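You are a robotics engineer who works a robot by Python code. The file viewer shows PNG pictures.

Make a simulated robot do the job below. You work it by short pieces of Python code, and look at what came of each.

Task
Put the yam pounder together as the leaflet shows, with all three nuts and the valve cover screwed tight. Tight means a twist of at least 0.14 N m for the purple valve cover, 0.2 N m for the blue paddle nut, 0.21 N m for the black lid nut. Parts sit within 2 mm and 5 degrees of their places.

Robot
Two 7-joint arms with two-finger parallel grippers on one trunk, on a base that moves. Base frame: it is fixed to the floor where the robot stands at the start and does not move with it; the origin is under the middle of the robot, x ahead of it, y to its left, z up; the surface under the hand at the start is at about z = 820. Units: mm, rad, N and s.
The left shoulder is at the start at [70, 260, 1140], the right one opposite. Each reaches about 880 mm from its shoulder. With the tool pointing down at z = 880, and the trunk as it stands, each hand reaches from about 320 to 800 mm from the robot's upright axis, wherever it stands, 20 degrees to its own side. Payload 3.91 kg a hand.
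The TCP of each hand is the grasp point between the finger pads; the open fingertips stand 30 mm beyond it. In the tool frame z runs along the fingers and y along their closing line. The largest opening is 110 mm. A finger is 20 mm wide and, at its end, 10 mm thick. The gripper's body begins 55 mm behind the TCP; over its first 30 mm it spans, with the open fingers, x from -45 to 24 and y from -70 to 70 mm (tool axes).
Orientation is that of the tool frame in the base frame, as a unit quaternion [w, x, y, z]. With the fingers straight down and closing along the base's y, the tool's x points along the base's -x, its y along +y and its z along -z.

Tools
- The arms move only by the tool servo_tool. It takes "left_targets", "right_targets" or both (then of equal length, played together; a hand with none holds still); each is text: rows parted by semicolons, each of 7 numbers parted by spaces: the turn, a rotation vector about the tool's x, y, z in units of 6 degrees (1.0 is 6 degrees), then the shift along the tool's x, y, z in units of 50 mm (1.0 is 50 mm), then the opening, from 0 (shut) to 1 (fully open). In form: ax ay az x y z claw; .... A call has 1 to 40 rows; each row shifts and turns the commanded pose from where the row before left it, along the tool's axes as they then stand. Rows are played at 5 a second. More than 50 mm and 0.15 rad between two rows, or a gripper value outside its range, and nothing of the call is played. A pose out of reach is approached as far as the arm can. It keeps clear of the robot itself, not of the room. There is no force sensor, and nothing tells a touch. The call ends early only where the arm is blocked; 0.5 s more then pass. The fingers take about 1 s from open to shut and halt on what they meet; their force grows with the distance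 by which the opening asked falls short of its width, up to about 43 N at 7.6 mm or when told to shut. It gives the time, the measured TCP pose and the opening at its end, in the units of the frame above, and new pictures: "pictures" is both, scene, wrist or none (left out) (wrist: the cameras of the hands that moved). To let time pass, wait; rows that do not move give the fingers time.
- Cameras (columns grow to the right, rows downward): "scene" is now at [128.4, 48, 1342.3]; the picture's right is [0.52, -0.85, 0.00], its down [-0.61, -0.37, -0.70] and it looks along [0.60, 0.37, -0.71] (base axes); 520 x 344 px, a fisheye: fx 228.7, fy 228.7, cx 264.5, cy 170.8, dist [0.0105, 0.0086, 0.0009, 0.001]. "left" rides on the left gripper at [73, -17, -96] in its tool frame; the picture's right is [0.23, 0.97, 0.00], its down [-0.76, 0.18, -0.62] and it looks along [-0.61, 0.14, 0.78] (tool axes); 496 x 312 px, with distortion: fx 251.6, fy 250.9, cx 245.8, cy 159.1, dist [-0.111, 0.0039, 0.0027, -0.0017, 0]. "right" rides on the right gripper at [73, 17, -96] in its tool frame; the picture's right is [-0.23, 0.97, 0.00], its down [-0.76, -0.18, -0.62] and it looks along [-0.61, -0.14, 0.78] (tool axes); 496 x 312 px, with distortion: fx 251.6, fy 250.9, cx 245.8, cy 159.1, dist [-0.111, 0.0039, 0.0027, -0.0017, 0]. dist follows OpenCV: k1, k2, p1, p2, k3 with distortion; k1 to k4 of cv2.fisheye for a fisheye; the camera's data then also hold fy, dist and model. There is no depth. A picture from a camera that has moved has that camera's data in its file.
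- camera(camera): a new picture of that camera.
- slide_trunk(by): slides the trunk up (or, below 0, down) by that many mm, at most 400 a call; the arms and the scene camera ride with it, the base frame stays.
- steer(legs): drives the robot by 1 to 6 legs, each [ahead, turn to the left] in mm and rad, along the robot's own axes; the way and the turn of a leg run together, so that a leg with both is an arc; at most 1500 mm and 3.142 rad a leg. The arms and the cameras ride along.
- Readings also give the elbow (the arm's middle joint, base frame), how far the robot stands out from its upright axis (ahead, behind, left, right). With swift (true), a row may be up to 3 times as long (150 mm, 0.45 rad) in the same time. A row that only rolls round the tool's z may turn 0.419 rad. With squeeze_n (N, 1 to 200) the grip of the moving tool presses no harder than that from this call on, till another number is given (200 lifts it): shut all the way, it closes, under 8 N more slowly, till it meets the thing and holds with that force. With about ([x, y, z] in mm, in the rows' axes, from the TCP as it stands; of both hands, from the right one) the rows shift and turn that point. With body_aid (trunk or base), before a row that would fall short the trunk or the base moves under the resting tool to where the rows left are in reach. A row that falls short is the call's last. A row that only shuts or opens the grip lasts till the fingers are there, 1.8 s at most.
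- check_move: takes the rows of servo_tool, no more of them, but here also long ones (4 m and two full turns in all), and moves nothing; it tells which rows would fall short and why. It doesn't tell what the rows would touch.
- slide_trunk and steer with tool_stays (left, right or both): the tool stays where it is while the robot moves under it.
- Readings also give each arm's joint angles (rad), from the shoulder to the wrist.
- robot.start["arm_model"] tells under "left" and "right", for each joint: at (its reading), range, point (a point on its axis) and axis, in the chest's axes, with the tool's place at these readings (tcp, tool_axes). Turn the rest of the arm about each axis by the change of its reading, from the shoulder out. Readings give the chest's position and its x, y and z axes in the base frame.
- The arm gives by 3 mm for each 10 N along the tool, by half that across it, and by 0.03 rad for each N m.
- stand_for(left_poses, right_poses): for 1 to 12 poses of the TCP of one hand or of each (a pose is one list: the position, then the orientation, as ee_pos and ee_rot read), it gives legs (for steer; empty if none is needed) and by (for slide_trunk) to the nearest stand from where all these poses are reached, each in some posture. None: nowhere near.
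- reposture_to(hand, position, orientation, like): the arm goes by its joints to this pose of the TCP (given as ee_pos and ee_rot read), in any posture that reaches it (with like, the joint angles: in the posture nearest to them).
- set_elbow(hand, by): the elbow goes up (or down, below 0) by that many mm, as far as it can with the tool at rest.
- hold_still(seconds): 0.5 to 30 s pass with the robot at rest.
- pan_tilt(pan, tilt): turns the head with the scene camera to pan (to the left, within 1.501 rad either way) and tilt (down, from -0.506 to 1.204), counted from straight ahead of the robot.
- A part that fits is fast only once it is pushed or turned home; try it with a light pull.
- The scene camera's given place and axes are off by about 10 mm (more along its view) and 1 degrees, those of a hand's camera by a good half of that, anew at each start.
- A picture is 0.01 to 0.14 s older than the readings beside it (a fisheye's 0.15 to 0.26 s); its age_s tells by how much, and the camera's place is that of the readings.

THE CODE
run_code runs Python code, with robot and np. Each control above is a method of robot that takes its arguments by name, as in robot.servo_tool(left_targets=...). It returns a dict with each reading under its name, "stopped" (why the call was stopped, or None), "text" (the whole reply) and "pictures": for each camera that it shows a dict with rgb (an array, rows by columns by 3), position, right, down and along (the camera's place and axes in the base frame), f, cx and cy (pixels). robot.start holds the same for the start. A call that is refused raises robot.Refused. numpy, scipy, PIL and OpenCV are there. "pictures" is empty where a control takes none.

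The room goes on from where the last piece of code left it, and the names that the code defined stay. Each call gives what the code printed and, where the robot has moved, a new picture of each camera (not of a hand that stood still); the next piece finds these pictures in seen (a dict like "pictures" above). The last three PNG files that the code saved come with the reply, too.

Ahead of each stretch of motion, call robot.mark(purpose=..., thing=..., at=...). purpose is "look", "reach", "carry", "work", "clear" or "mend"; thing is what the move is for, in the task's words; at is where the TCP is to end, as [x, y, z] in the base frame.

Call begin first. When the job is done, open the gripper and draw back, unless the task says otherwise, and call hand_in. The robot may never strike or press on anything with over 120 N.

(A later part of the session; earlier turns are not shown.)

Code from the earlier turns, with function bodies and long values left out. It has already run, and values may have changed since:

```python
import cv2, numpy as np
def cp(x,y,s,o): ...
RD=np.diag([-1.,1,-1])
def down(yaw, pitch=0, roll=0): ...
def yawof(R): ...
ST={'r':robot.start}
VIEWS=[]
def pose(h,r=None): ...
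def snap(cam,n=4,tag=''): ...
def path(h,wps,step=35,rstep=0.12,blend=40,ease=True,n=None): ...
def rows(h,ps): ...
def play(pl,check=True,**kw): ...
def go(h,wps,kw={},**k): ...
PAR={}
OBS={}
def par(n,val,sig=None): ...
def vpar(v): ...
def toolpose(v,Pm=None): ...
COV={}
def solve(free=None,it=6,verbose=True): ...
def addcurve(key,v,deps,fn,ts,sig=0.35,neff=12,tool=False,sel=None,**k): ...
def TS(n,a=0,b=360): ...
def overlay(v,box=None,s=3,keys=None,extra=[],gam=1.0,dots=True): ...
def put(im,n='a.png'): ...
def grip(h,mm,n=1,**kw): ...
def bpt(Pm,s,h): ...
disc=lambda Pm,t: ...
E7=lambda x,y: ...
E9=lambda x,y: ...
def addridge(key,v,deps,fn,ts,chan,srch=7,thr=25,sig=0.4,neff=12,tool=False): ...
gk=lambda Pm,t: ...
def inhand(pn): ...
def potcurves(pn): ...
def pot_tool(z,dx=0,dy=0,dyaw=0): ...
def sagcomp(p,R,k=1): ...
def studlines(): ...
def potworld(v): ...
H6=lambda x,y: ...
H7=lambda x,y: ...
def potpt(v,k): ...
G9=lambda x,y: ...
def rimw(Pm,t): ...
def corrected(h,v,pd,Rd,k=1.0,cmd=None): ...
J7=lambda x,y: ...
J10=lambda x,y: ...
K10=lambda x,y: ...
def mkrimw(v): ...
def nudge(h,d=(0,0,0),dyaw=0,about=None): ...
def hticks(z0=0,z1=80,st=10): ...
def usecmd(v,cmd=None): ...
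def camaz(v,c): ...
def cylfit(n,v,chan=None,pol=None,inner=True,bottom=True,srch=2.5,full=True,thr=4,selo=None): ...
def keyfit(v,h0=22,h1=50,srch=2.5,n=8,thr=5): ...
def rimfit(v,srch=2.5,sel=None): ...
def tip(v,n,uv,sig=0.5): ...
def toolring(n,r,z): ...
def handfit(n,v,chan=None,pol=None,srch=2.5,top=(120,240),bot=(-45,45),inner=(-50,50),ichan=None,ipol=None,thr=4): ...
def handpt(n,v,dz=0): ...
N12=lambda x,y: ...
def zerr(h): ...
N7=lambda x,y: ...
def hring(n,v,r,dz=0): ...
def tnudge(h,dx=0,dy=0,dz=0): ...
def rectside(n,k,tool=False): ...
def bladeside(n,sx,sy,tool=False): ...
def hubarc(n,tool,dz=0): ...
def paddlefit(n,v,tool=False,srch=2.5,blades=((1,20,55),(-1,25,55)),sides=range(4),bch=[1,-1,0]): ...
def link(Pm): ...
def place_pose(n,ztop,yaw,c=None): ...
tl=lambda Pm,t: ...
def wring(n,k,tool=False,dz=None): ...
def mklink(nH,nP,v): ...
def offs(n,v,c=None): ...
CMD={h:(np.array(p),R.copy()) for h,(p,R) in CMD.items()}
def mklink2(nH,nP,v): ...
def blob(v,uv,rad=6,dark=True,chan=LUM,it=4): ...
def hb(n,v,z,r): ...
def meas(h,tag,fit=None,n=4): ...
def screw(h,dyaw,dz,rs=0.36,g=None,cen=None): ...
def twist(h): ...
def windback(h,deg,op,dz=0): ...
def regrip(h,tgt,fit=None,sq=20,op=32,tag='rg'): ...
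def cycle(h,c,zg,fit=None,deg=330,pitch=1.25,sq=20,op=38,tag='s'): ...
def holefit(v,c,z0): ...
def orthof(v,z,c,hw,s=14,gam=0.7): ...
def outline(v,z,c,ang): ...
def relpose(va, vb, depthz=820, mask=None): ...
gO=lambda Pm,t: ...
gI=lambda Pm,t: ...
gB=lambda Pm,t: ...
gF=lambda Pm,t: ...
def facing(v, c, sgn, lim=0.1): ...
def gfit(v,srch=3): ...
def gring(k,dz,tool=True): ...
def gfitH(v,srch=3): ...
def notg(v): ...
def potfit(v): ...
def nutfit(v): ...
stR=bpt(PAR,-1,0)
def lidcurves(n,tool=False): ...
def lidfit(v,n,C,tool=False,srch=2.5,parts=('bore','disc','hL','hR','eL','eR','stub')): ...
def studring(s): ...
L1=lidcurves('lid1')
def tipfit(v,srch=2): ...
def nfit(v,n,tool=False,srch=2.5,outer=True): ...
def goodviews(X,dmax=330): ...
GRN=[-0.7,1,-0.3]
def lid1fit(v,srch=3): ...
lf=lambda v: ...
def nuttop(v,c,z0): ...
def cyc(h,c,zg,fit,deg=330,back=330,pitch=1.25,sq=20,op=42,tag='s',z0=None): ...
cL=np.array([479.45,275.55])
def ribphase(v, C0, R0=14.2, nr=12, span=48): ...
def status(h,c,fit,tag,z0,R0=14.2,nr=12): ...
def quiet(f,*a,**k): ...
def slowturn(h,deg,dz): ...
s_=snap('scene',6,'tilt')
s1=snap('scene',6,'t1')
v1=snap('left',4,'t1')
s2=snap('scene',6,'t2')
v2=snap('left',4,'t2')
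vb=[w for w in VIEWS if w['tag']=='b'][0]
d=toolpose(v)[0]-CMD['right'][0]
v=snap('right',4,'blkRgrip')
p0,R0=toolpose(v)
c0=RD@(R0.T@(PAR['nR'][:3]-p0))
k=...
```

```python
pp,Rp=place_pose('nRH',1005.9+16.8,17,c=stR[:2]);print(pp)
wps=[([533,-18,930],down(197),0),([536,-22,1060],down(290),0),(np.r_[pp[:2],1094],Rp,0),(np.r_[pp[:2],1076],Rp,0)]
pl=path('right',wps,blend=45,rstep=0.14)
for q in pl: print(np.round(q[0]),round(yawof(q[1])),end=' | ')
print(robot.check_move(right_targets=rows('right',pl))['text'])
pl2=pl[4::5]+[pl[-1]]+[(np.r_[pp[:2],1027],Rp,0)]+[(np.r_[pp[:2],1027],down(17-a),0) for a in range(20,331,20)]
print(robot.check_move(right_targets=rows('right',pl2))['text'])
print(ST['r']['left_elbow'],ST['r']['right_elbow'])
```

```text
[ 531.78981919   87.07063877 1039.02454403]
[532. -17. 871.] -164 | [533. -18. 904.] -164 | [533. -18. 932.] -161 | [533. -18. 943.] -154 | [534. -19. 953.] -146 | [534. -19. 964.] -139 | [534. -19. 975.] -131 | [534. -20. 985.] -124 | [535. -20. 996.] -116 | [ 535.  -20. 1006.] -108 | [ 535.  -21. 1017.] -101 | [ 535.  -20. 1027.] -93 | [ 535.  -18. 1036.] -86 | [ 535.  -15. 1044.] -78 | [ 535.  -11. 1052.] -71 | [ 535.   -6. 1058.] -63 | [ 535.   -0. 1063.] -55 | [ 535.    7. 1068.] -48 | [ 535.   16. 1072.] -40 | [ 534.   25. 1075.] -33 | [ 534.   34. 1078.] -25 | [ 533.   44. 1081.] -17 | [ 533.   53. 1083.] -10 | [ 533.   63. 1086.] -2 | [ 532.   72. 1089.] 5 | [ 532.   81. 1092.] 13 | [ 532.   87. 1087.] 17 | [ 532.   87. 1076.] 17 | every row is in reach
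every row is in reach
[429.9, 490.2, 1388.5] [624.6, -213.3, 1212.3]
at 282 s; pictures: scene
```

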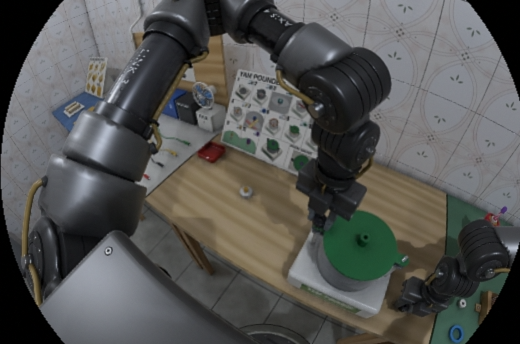

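```python
robot.mark(purpose='carry',thing='black lid nut',at=[531.6,87.1,1033])
play({'right':pl})
v=snap('right',4,'blkRhover');usecmd(v);vh=v
put(overlay(v,s=3,keys=[],gam=0.7,extra=studlines()+[f(PAR,TS(60)) for f in L1.values()]),'a.png')
put(np.hstack([overlay(vh,(215,55,270,115),13,keys=[],gam=0.7),overlay(vh,(215,55,270,115),13,keys=[],gam=0.7,extra=studlines()+[L1['eR'](PAR,TS(60)),L1['hR'](PAR,TS(60))])]),'b.png')
print(pose('left')[0],ST['r']['chest position'])
```

```text
NOTE ["right joints allow a turn about the tool's z of: [5.76, -0.175]"]
t 287.6 right cmd [ 531.8   87.1 1076. ] yaw 17.0 err [ 0.6  1.6 -0.1] [0.0017 0.0023 0.0004] w 29.0 q [2.169, 0.264, -1.81, 2.166, -1.171, 0.436, -2.848]
[ 478.8  275.5 1027.4] [120.7, 83.7, 1200.1]
at 288 s; pictures: scene, right, a.png, b.png
```

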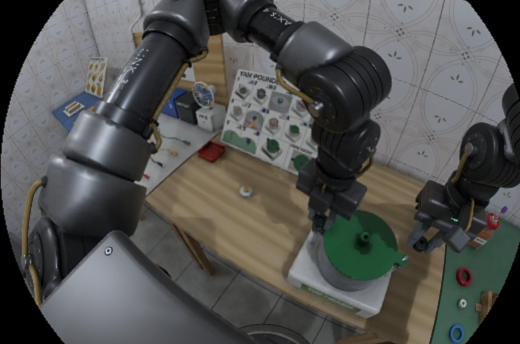

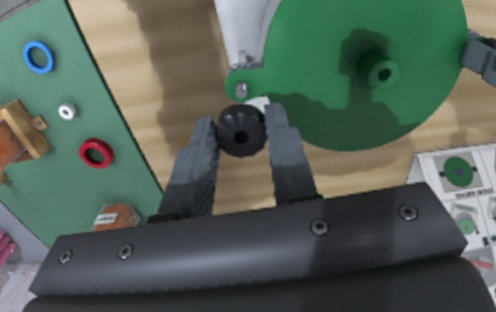

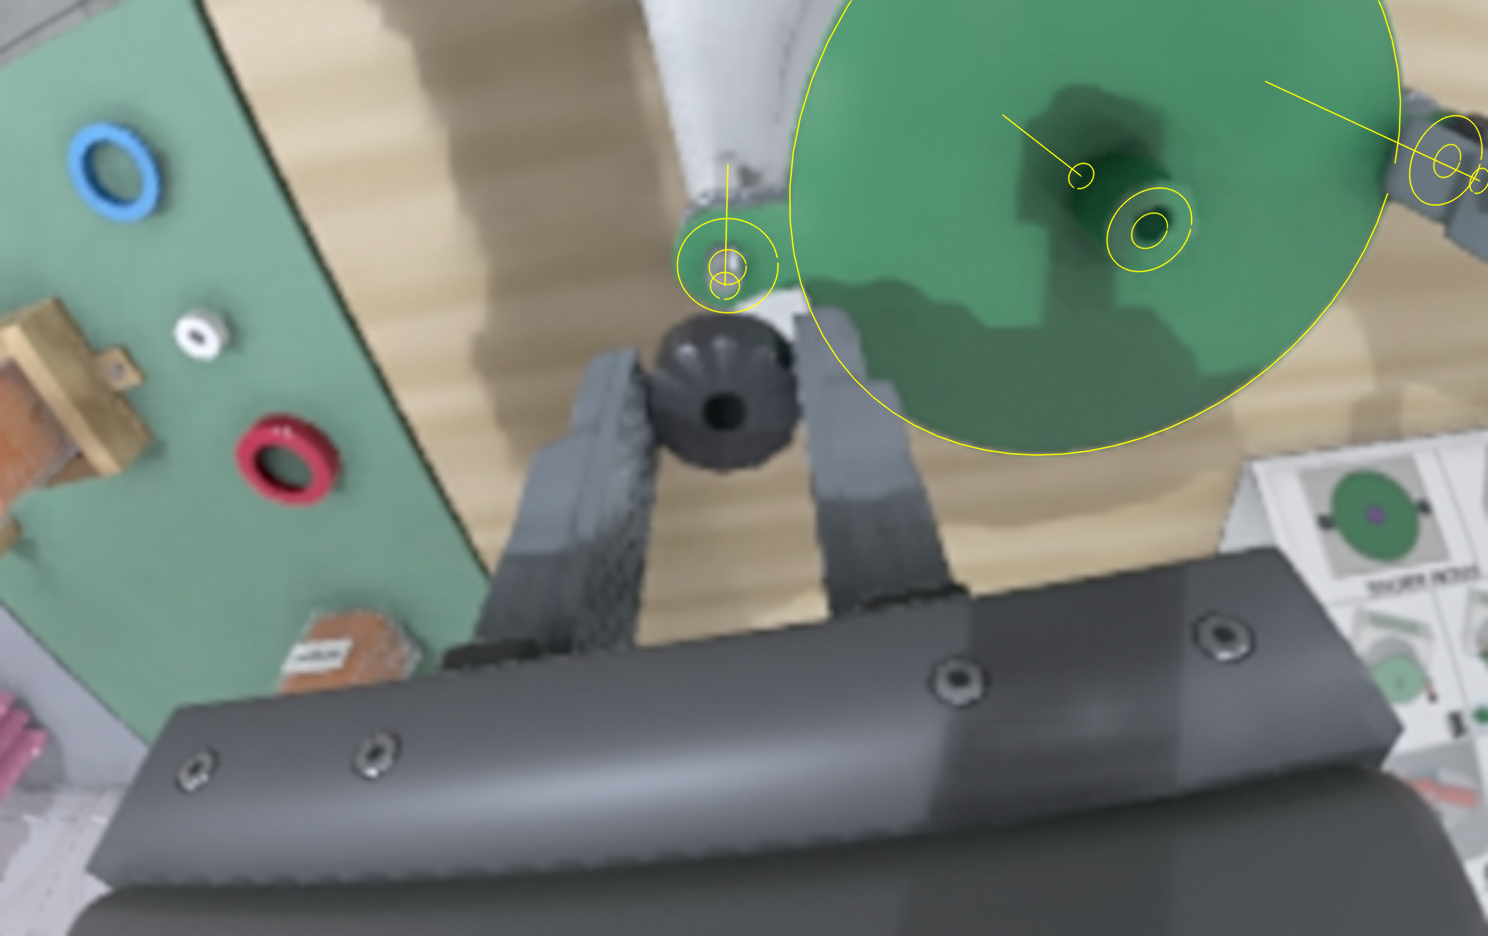

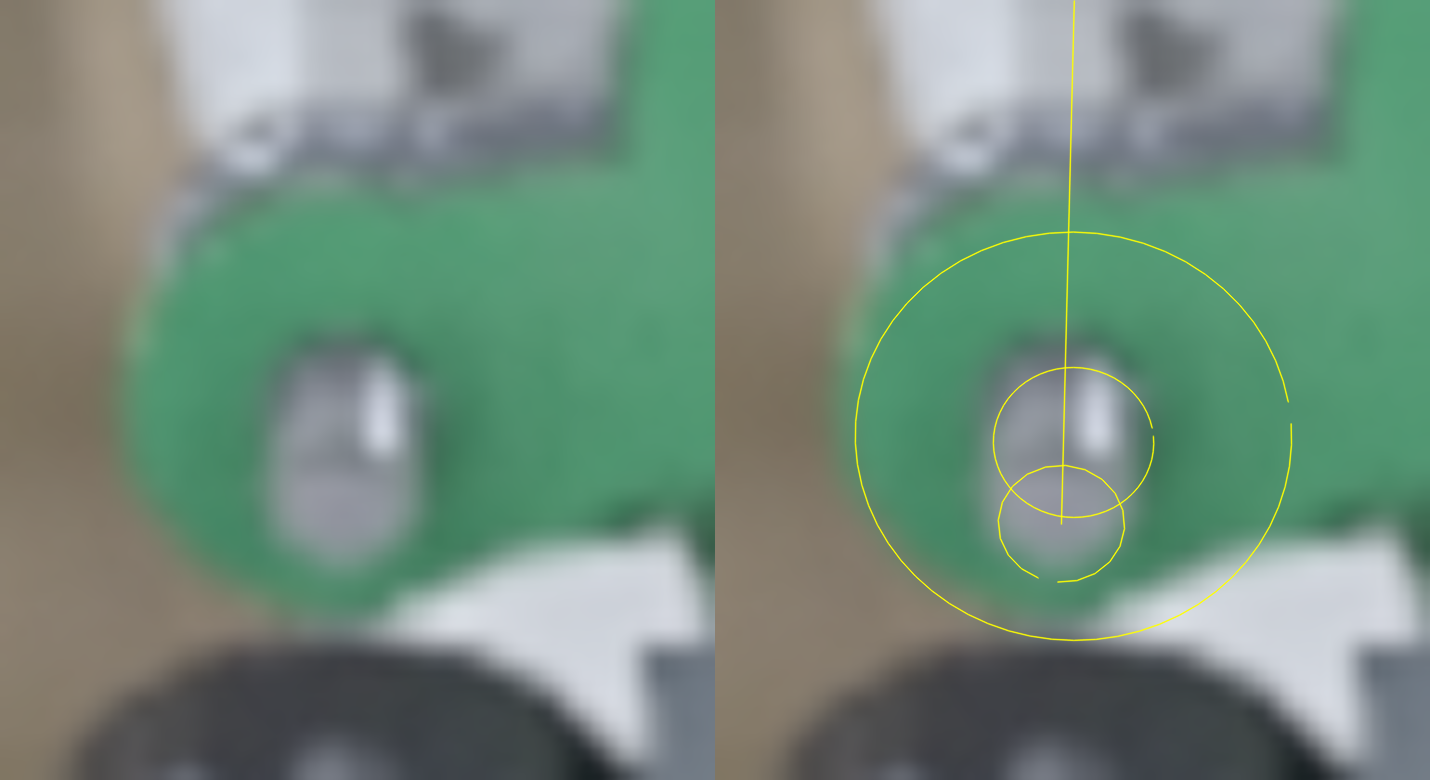

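```python
tip(vh,'stRT',cp(342,508,13,(215,55)),0.4)
solve(free=[vpar(vh)],verbose=False);print(np.round(PAR[vpar(vh)],4));offs('nRH',vh,stR)
def newlid():
    for k in [k for k in OBS if k[0].startswith('lid1')]: OBS.pop(k)
    x=PAR['lid1'].copy();par('lid1',[505.37,181.35,x[2],105.5,0,0],[0.5,0.5,0.7,0.4,0.01,0.01]);PAR['lid1'][:]=x
newlid()
def earfit(v,k):
    ts=np.linspace(-1.6,1.6,16)+(0 if k=='eL' else np.pi);return addcurve('lid1'+k,v,['lid1','lidd'],L1[k],ts,srch=3,chan=GRN,thr=3,neff=6)
for it in range(3): k=lid1fit(vh),earfit(vh,'eR');solve(free=[vpar(vh),'lid1'],verbose=False)
print(k,np.round(PAR[vpar(vh)],4),np.round(PAR['lid1'],3),np.round(COV['lid1'],3));d=offs('nRH',vh,stR)
put(overlay(vh,(200,0,496,180),5,keys=['lid1'],gam=0.7,extra=studlines()),'b.png')
```

```text
[ 5.699e-01  2.007e-01  2.551e-01  1.000e-04 -3.000e-04  0.000e+00]
offset world [  1.46   0.7  159.96] tool [-1.6   0.24 -0.  ] yaw 17.02 hand-cmd [ 1.51  0.67 -0.02] tilt [-0.003   0.0019]
((24, 36), 16) [ 9.766e-01  1.741e-01 -3.522e-01 -1.000e-04 -4.000e-04 -3.000e-04] [ 5.046060e+02  1.815190e+02  1.014529e+03  1.051800e+02 -8.000000e-03
 -6.000000e-03] [0.284 0.249 0.419 0.141 0.003 0.003]
offset world [  1.87   0.67 159.35] tool [-1.99  0.09 -0.  ] yaw 17.0 hand-cmd [ 1.92  0.64 -0.63] tilt [-0.0028  0.0017]
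at 288 s; pictures: b.png
```

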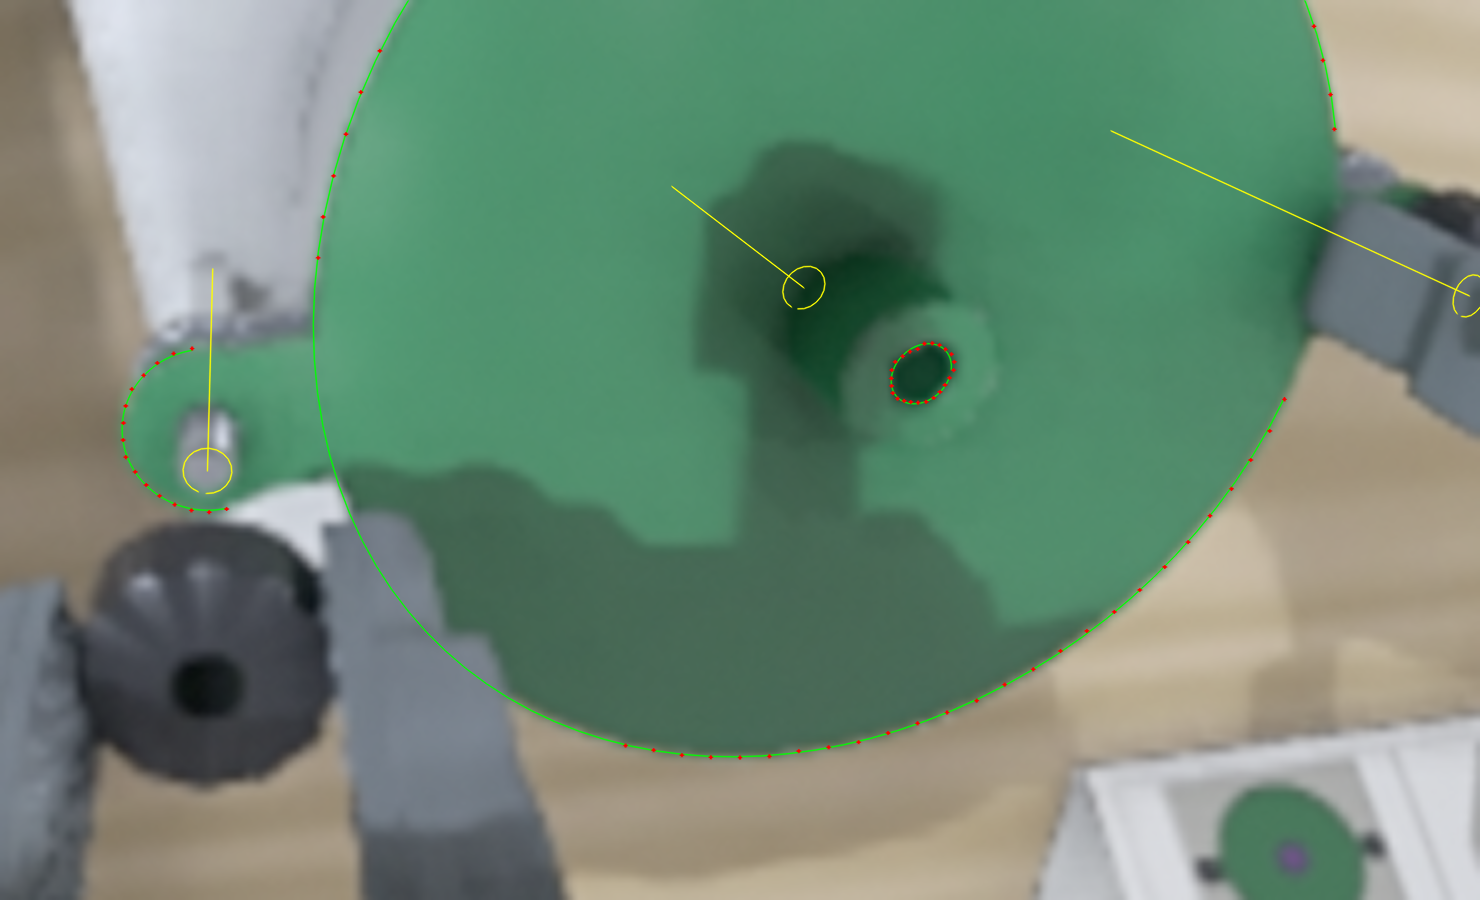

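```python
p,R=CMD['right']
go('right',[(np.r_[p[:2]+[-1.6,-0.65],1043],R,0)],step=14)
v=meas('right','blkR2',fit=lambda v:(lid1fit(v,2.5),earfit(v,'eR')));d=offs('nRH',v,stR)
put(overlay(v,(200,0,496,180),5,keys=['lid1'],gam=0.7,extra=studlines()),'b.png')
```

```text
NOTE ["right joints allow a turn about the tool's z of: [5.76, -0.175]"]
t 289.1 right cmd [ 530.2   86.4 1043. ] yaw 17.0 err [ 1.  -1.6 -1. ] [ 0.0014  0.0043 -0.0036] w 29.0 q [2.101, 0.253, -1.838, 2.192, -1.161, 0.346, -2.824]
  meas blkR2 ((23, 35), 8) [ 532.28   86.66 1042.51] -cmd [ 2.09  0.24 -0.49] rot [0.     0.0039 0.0003]
offset world [  0.42  -0.41 126.5 ] tool [-0.29 -0.52 -0.  ] yaw 17.02 hand-cmd [ 2.09  0.24 -0.49] tilt [-0.0039  0.    ]
at 289 s; pictures: scene, right, b.png
```

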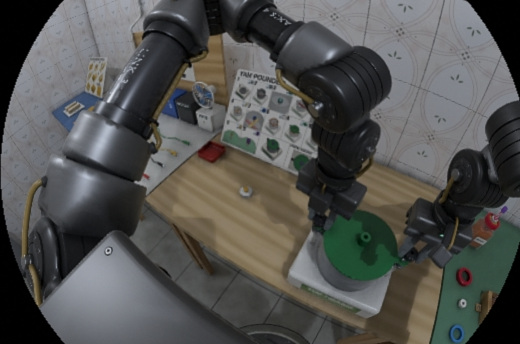

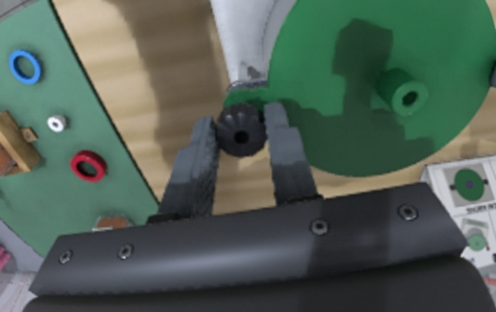

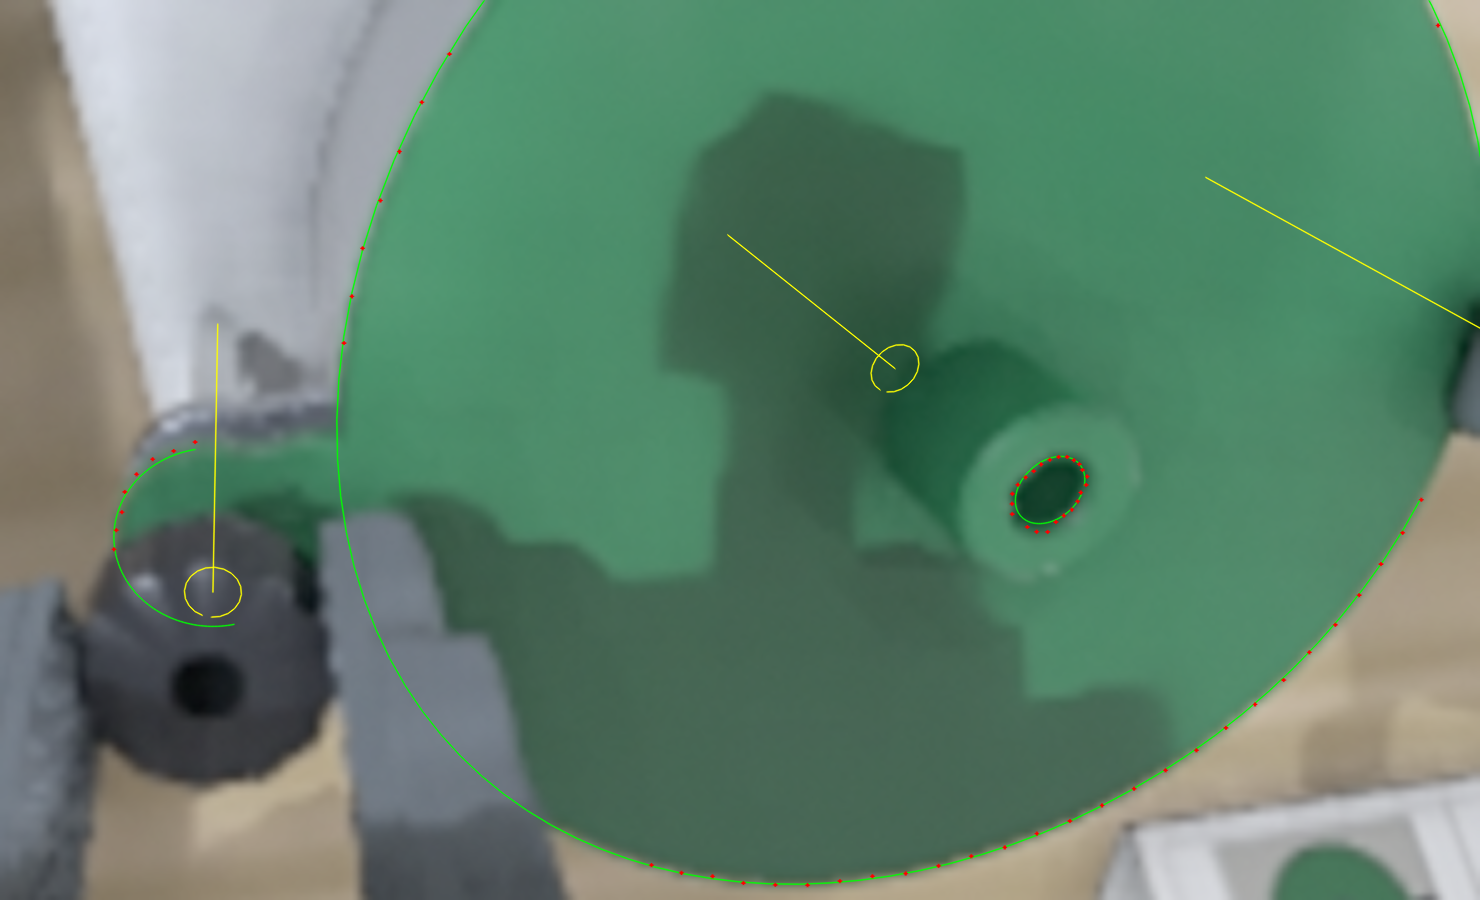

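```python
robot.mark(purpose='work',thing='black lid nut',at=[531.6,87.1,1026])
p,R=CMD['right'];c=p[:2]+[-0.2,0.4]
play({'right':[(np.r_[c,z],R,0) for z in (1041.5,1039.5,1037.5,1035.5)]},check=False)
if zerr('right')<1.0: play({'right':[(np.r_[c,z],R,0) for z in (1033,1030.5)]},check=False)
v=meas('right','blkR3',fit=lf);d=offs('nRH',v,stR);v0=v
put(overlay(v,(200,0,496,180),5,keys=['lid1'],gam=0.7,extra=studlines()),'b.png')
```

```text
NOTE ["right joints allow a turn about the tool's z of: [5.76, -0.175]"]
t 290.3 right cmd [ 530.    86.8 1035.5] yaw 17.0 err [ 0.   0.3 -0.9] [ 0.0014  0.0043 -0.0036] w 29.0 q [2.086, 0.248, -1.845, 2.196, -1.159, 0.325, -2.82]
NOTE ["right joints allow a turn about the tool's z of: [5.76, -0.175]"]
t 290.9 right cmd [ 530.    86.8 1030.5] yaw 17.0 err [ 1.6 -0.7  0.9] [ 0.0014  0.0043 -0.0016] w 29.0 q [2.079, 0.246, -1.848, 2.194, -1.159, 0.318, -2.822]
  meas blkR3 (24, 20) [ 531.54   86.95 1032.05] -cmd [1.55 0.13 1.55] rot [ 0.0008  0.0057 -0.0017]
offset world [-3.4000e-01 -1.1000e-01  1.1604e+02] tool [ 0.36 -0.    0.  ] yaw 16.9 hand-cmd [1.55 0.13 1.55] tilt [-0.0057  0.0008]
at 291 s; pictures: scene, right, b.png
```

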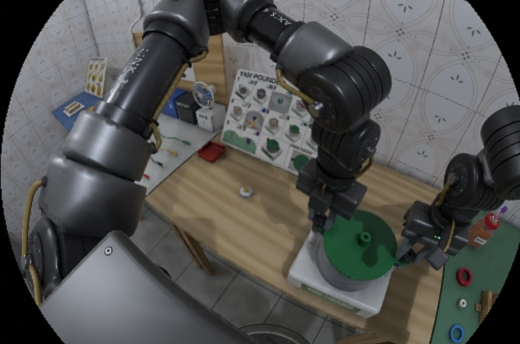

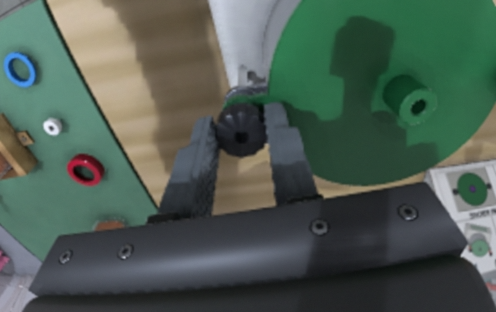

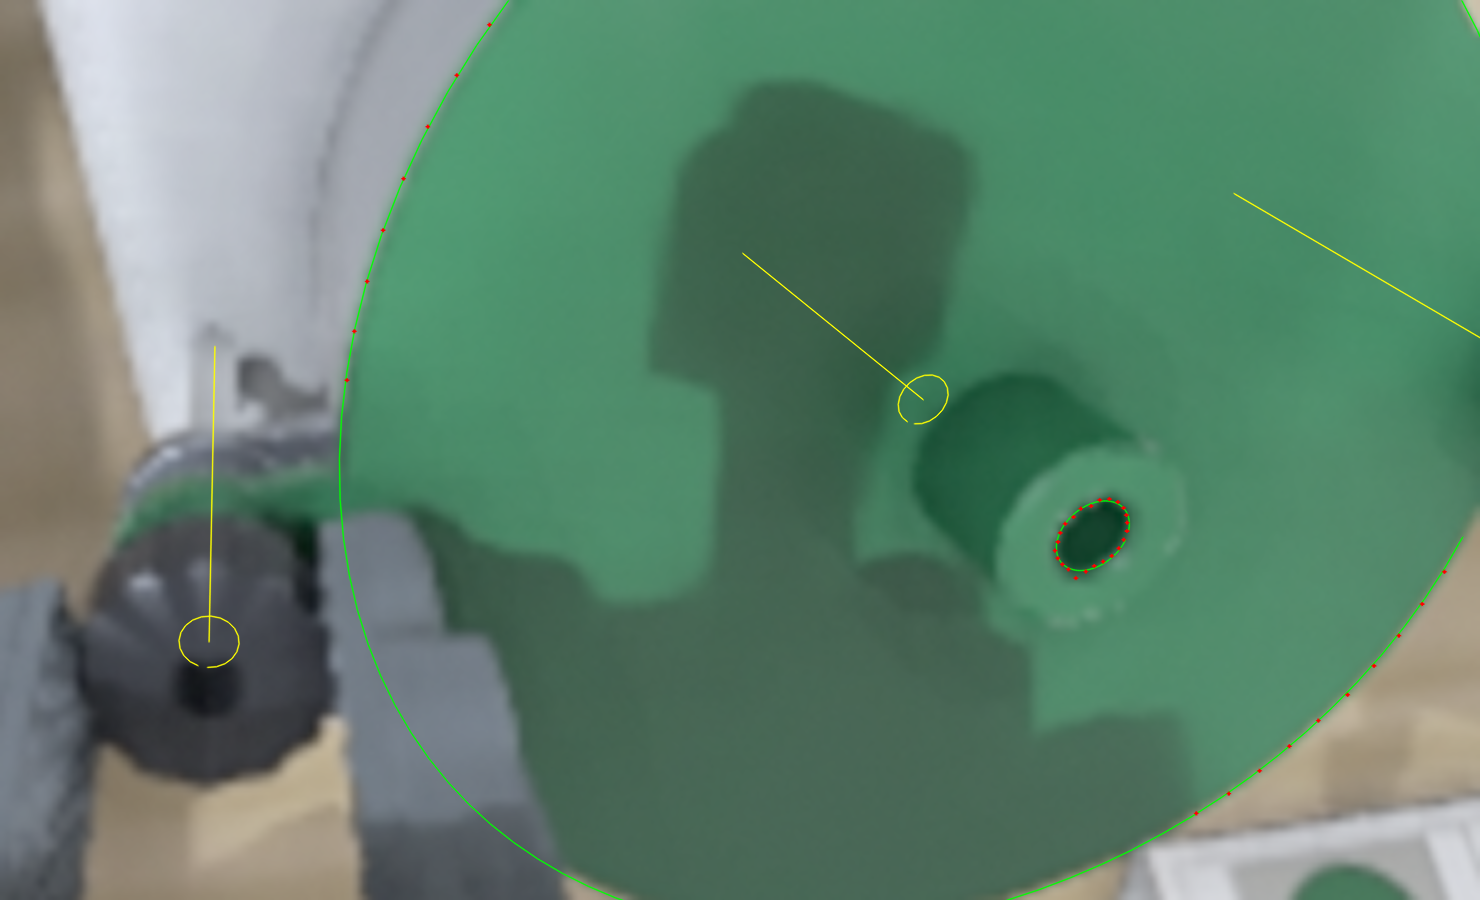

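```python
play({'right':screw('right',-62,-0.15,rs=0.3)},check=True)
s_=snap('scene',4,'clr');put(overlay(s_,(280,100,520,300),5,gam=0.7),'a.png')
```

```text
NOTE ["right joints allow a turn about the tool's z of: [4.712, -1.222]"]
t 292.3 right cmd [ 530.    86.8 1030.4] yaw -45.0 err [ 1.6 -0.3  0.8] [0.     0.     0.0058] w 29.0 q [2.058, 0.248, -1.815, 2.192, -1.196, 0.314, -1.747]
at 292 s; pictures: scene, right, a.png
```

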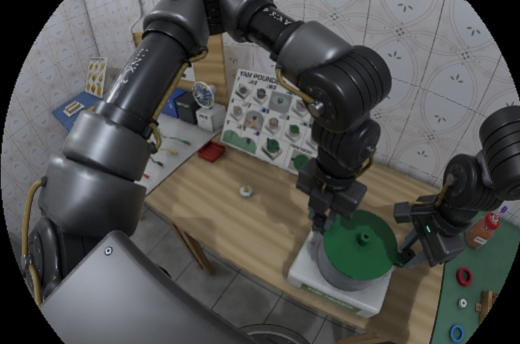

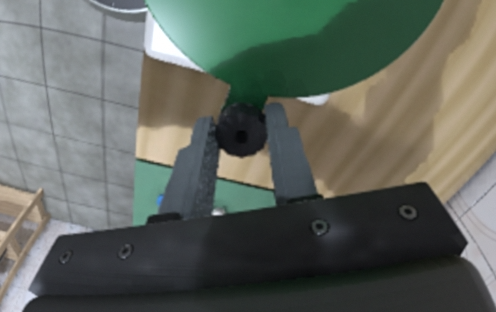

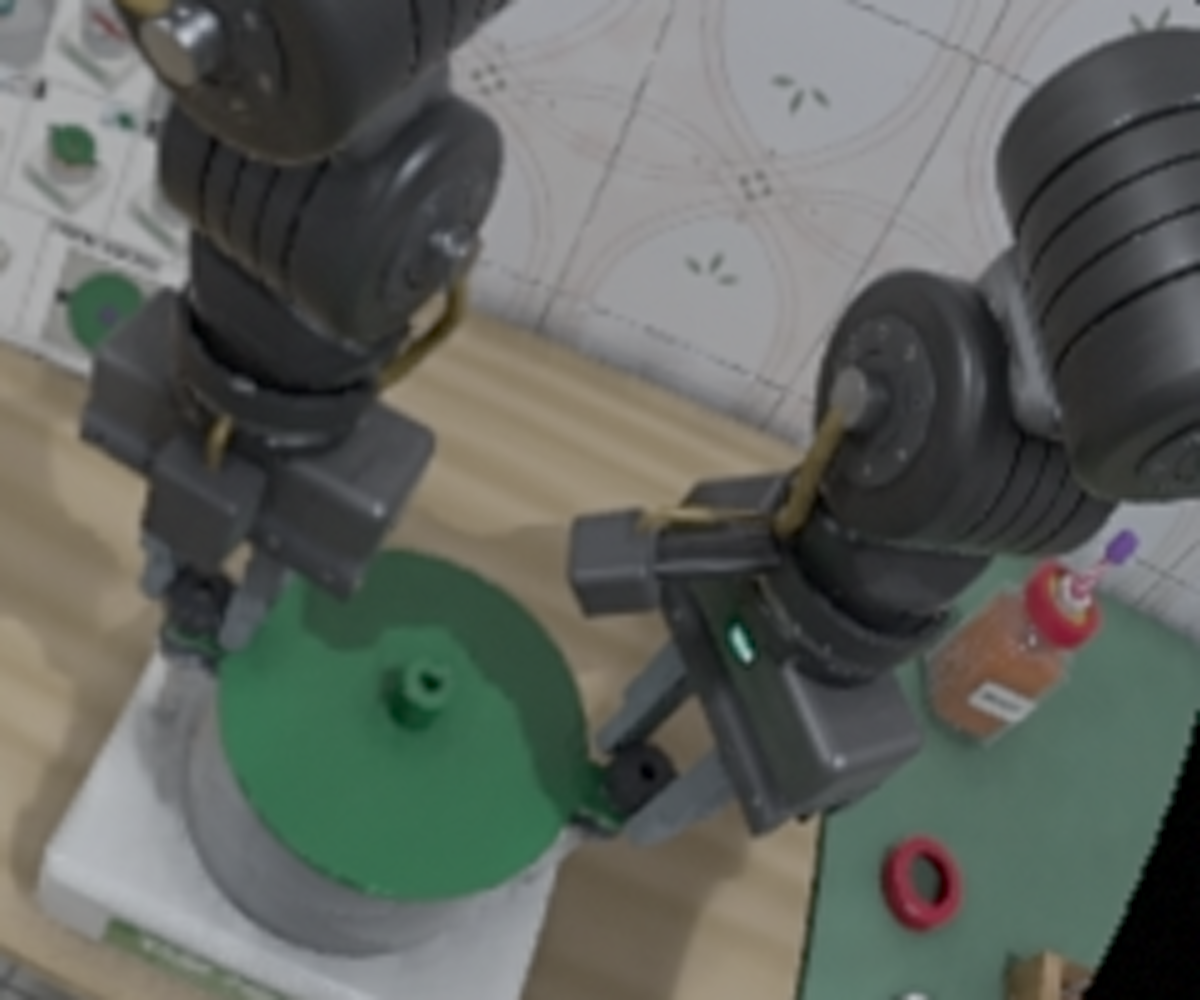

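```python
play({'right':screw('right',-266,-0.8,rs=0.38)},check=True)
cR=np.array([531.55,87.0])
lfR=lambda v:lid1fit(v,3)
v=status('right',cR,lfR,'br_0',1014.4)
ims=[];top=1014.4
for i in range(3):
    v0,v,t=cyc('right',cR,max(top+16,1027.8),lfR,back=330,tag='br%d'%i,z0=top-0.5)
    ims.append(np.hstack([overlay(w,(205,85,280,170),6,keys=[],gam=0.5) for w in (v0,v)]));top-=1.15
    if twist('right')>0.018: break
put(np.vstack(ims),'a.png');put(overlay(v,s=3,keys=['lid1'],gam=0.7,extra=studlines()),'b.png')
```

```text
NOTE ["right joints allow a turn about the tool's z of: [0.0, -5.934]"]
t 295.5 right cmd [ 530.    86.8 1029.6] yaw 49.0 err [ 0.4 -0.2  1.8] [-0.001  -0.0026  0.0005] w 29.0 q [2.019, 0.257, -1.763, 2.192, -1.257, 0.307, 2.899]
br_0 yaw 49.0 hand z 1030.80 top 1014.38 rib-in-hand 15.3 (amp 0.38) twist 0.0005 w 29.0 j7 2.899
br0 stopped None None hand z [np.float64(1030.32), np.float64(1030.65), np.float64(1029.4)] xy [0.6 0.6] [-0.5  0.3] top [1014.33 1013.65 1013.51] w 28.9 28.9 twist -0.0039 j7 2.909 t 305.5
br1 stopped None None hand z [np.float64(1028.66), np.float64(1028.52), np.float64(1027.37)] xy [-1.2 -0.3] [0.1 0.9] top [1012.82 1013.2  1012.41] w 29.2 29.2 twist -0.0039 j7 2.906 t 314.8
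br2 stopped None None hand z [np.float64(1027.18), np.float64(1028.47), np.float64(1027.78)] xy [-0.  -0.7] [0.1 0.2] top [1011.99 1011.81 1010.86] w 28.9 29.0 twist -0.0084 j7 2.904 t 324.1
at 324 s; pictures: scene, right, a.png, b.png
```

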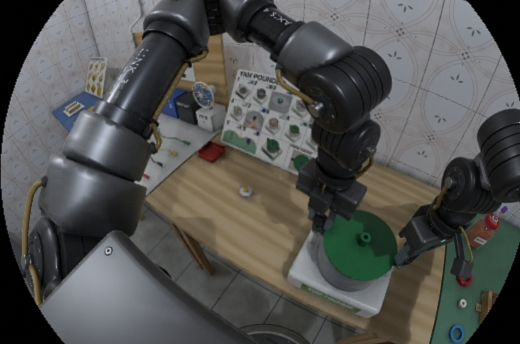

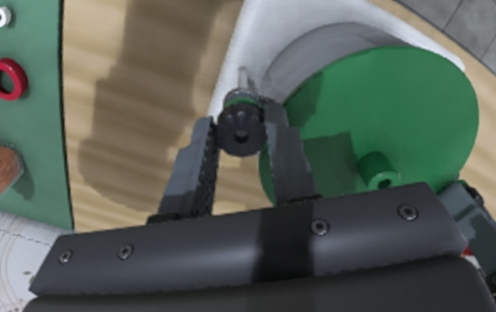

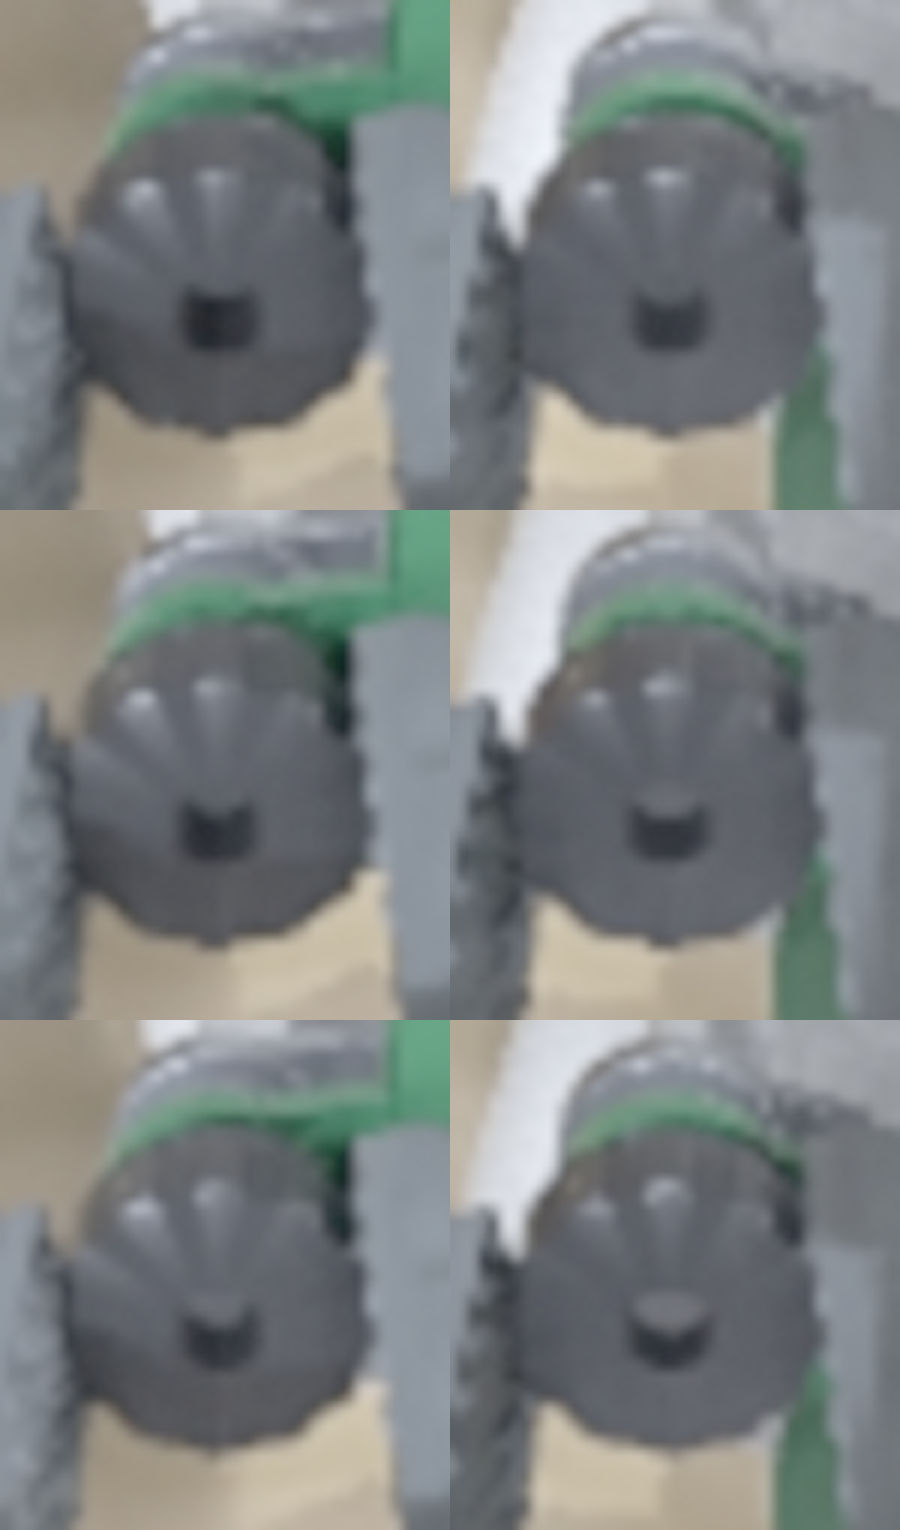

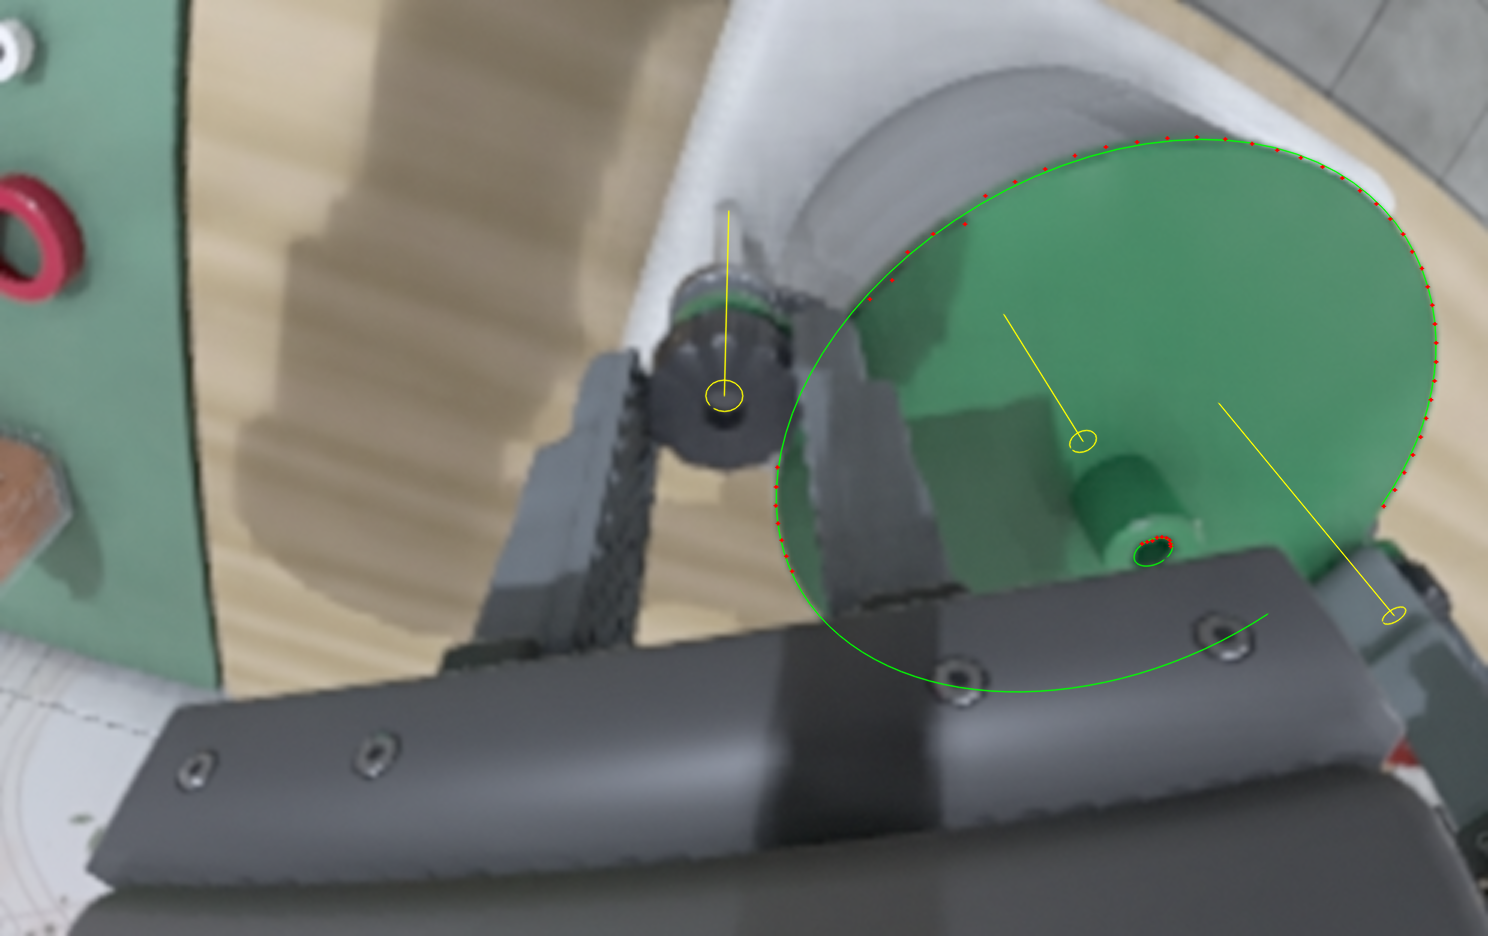

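```python
quiet(windback,'right',330,42,dz=1027.3-CMD['right'][0][2])
v0=quiet(regrip,'right',[cR[0],cR[1],1027.3],lfR,sq=30,op=36,tag='br3');status('right',cR,lfR,'a',1010.5)
quiet(play,{'right':screw('right',-120,-0.4,rs=0.38)});v=status('right',cR,lfR,'b',1010.1)
ims=[overlay(w,(205,85,280,170),4,keys=[],gam=0.5) for w in (v0,v)];tw0=min(twist('right'),-0.004)
for i in range(3):
    if twist('right')>tw0+0.012: break
    slowturn('right',-35,-0.1);v=status('right',cR,lfR,'c%d'%i,1009.8);ims.append(overlay(v,(205,85,280,170),4,keys=[],gam=0.5))
put(np.hstack(ims),'a.png')
s3=snap('scene',6,'t3');put(np.hstack([overlay(w,(300,190,430,310),5,gam=0.8) for w in (s2,s3)]),'b.png')
```

```text
a yaw 18.5 hand z 1026.79 top 1010.28 rib-in-hand 16.2 (amp 0.44) twist -0.0082 w 29.0 j7 -2.840
b yaw -101.2 hand z 1026.80 top 1011.10 rib-in-hand 20.3 (amp 0.65) twist -0.0034 w 29.0 j7 -0.754
c0 yaw -135.9 hand z 1027.04 top 1011.53 rib-in-hand 27.8 (amp 0.29) twist 0.0009 w 28.1 j7 -0.147
c1 yaw -170.8 hand z 1026.10 top 1011.40 rib-in-hand 20.0 (amp 0.33) twist 0.0031 w 28.7 j7 0.463
c2 yaw 153.5 hand z 1027.27 top 1007.21 rib-in-hand 22.3 (amp 0.42) twist -0.0085 w 28.5 j7 1.080
at 335 s; pictures: scene, right, a.png, b.png
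```

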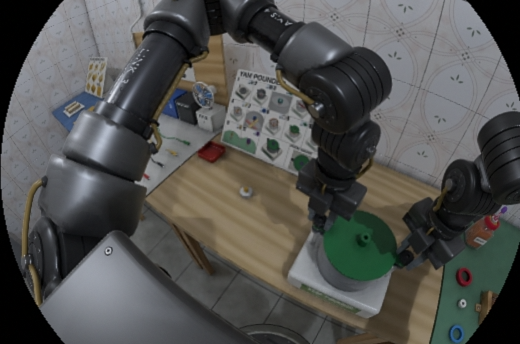

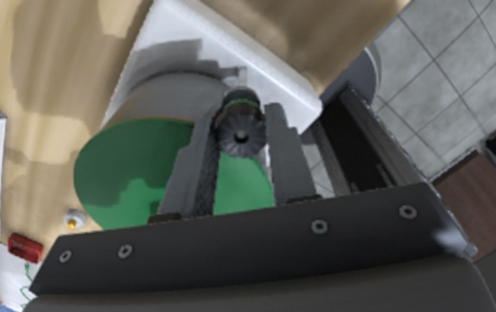

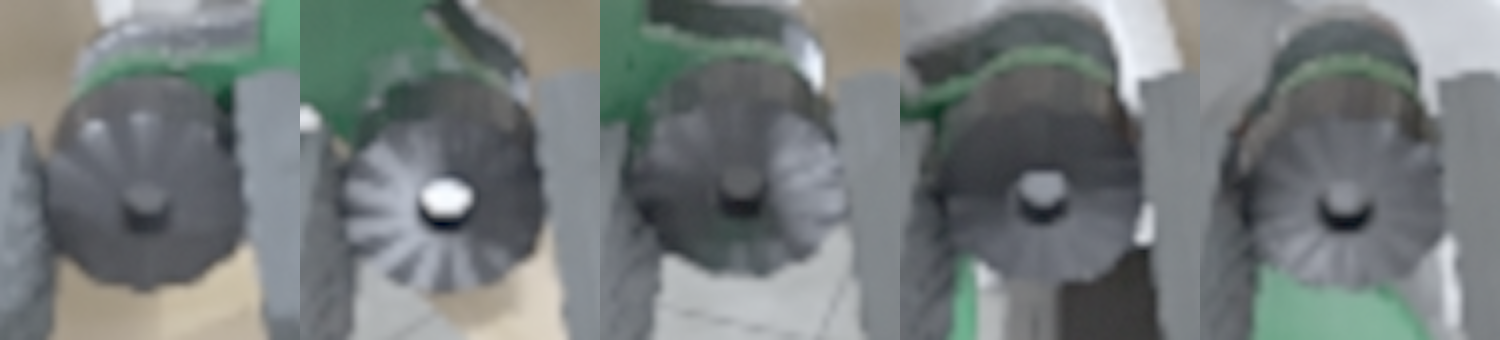

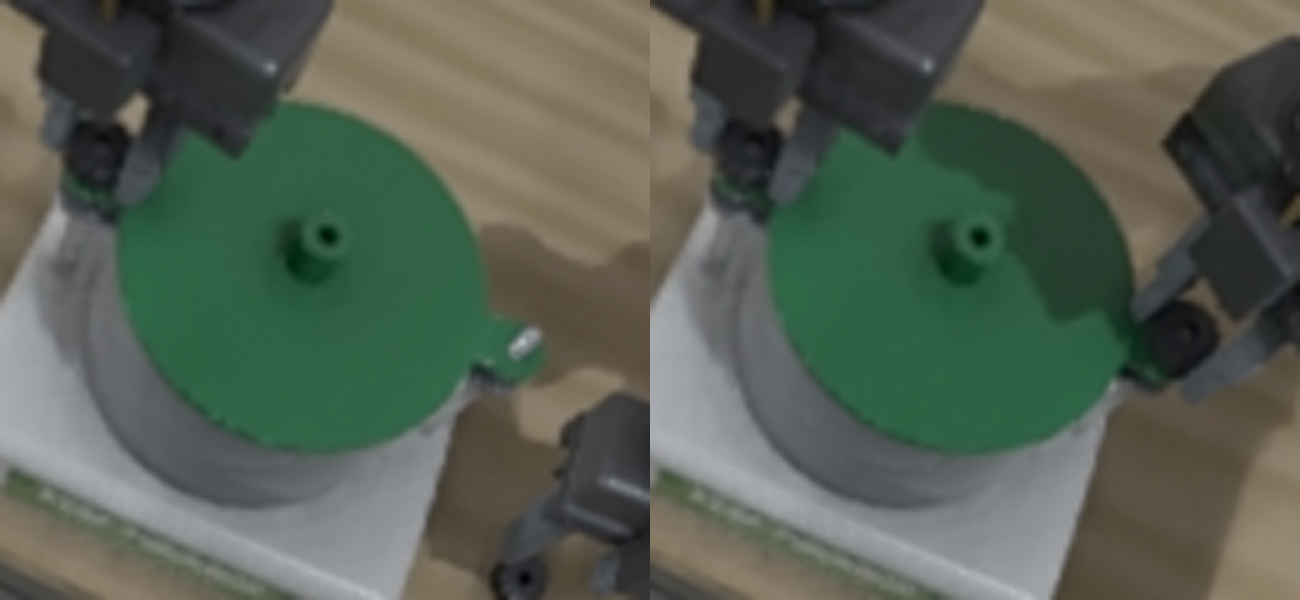

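```python
robot.mark(purpose='work',thing='black lid nut',at=[479.5,275.5,1027])
quiet(grip,'left',0,squeeze_n=36)
vs=[status('left',cL,lf,'L0',1009.8)];tw0=twist('left')
for i in range(4):
    slowturn('left',-12,-0.03);vs.append(status('left',cL,lf,'L%d'%(i+1),1009.8))
    if twist('left')>tw0+0.011: break
put(np.hstack([orthof(w,1009.8,cL,19,8,0.5) for w in vs]),'a.png')
```

```text
L0 yaw -175.2 hand z 1026.70 top 1011.42 rib-in-hand 3.0 (amp 0.39) twist -0.0052 w 28.1 j7 0.244
L1 yaw 173.5 hand z 1027.12 top 1011.48 rib-in-hand 4.0 (amp 0.22) twist 0.0081 w 28.2 j7 0.044
at 337 s; pictures: scene, left, a.png
```

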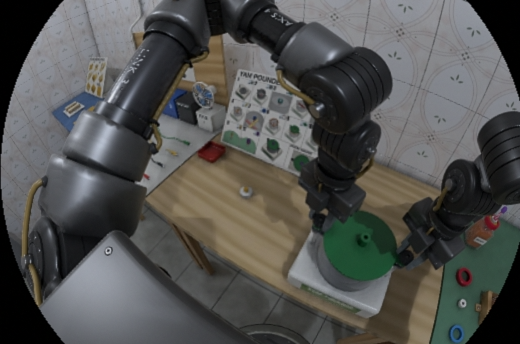

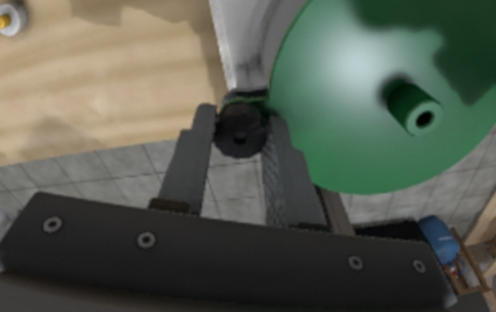

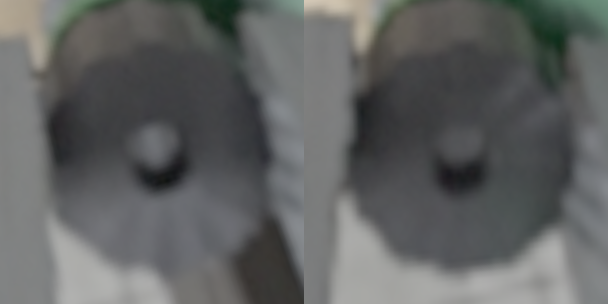

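```python
robot.mark(purpose='work',thing='black lid nut',at=[531.6,87.1,1027])
quiet(grip,'right',0,squeeze_n=38)
ws=[status('right',cR,lfR,'R0',1009.8)];tw0=twist('right')
for i in range(3):
    slowturn('right',-8,-0.02);ws.append(status('right',cR,lfR,'R%d'%(i+1),1009.8))
    if twist('right')>tw0+0.012: break
put(np.hstack([orthof(w,1009.8,cR,19,10,0.5) for w in ws]),'a.png');print('left twist now',twist('left'))
```

```text
R0 yaw 153.3 hand z 1027.66 top 1007.37 rib-in-hand 24.4 (amp 0.58) twist -0.0124 w 28.4 j7 1.084
R1 yaw 147.1 hand z 1027.05 top 1009.99 rib-in-hand 15.0 (amp 0.68) twist 0.0195 w 28.4 j7 1.199
left twist now 0.002077120092268273
at 339 s; pictures: scene, right, a.png
```

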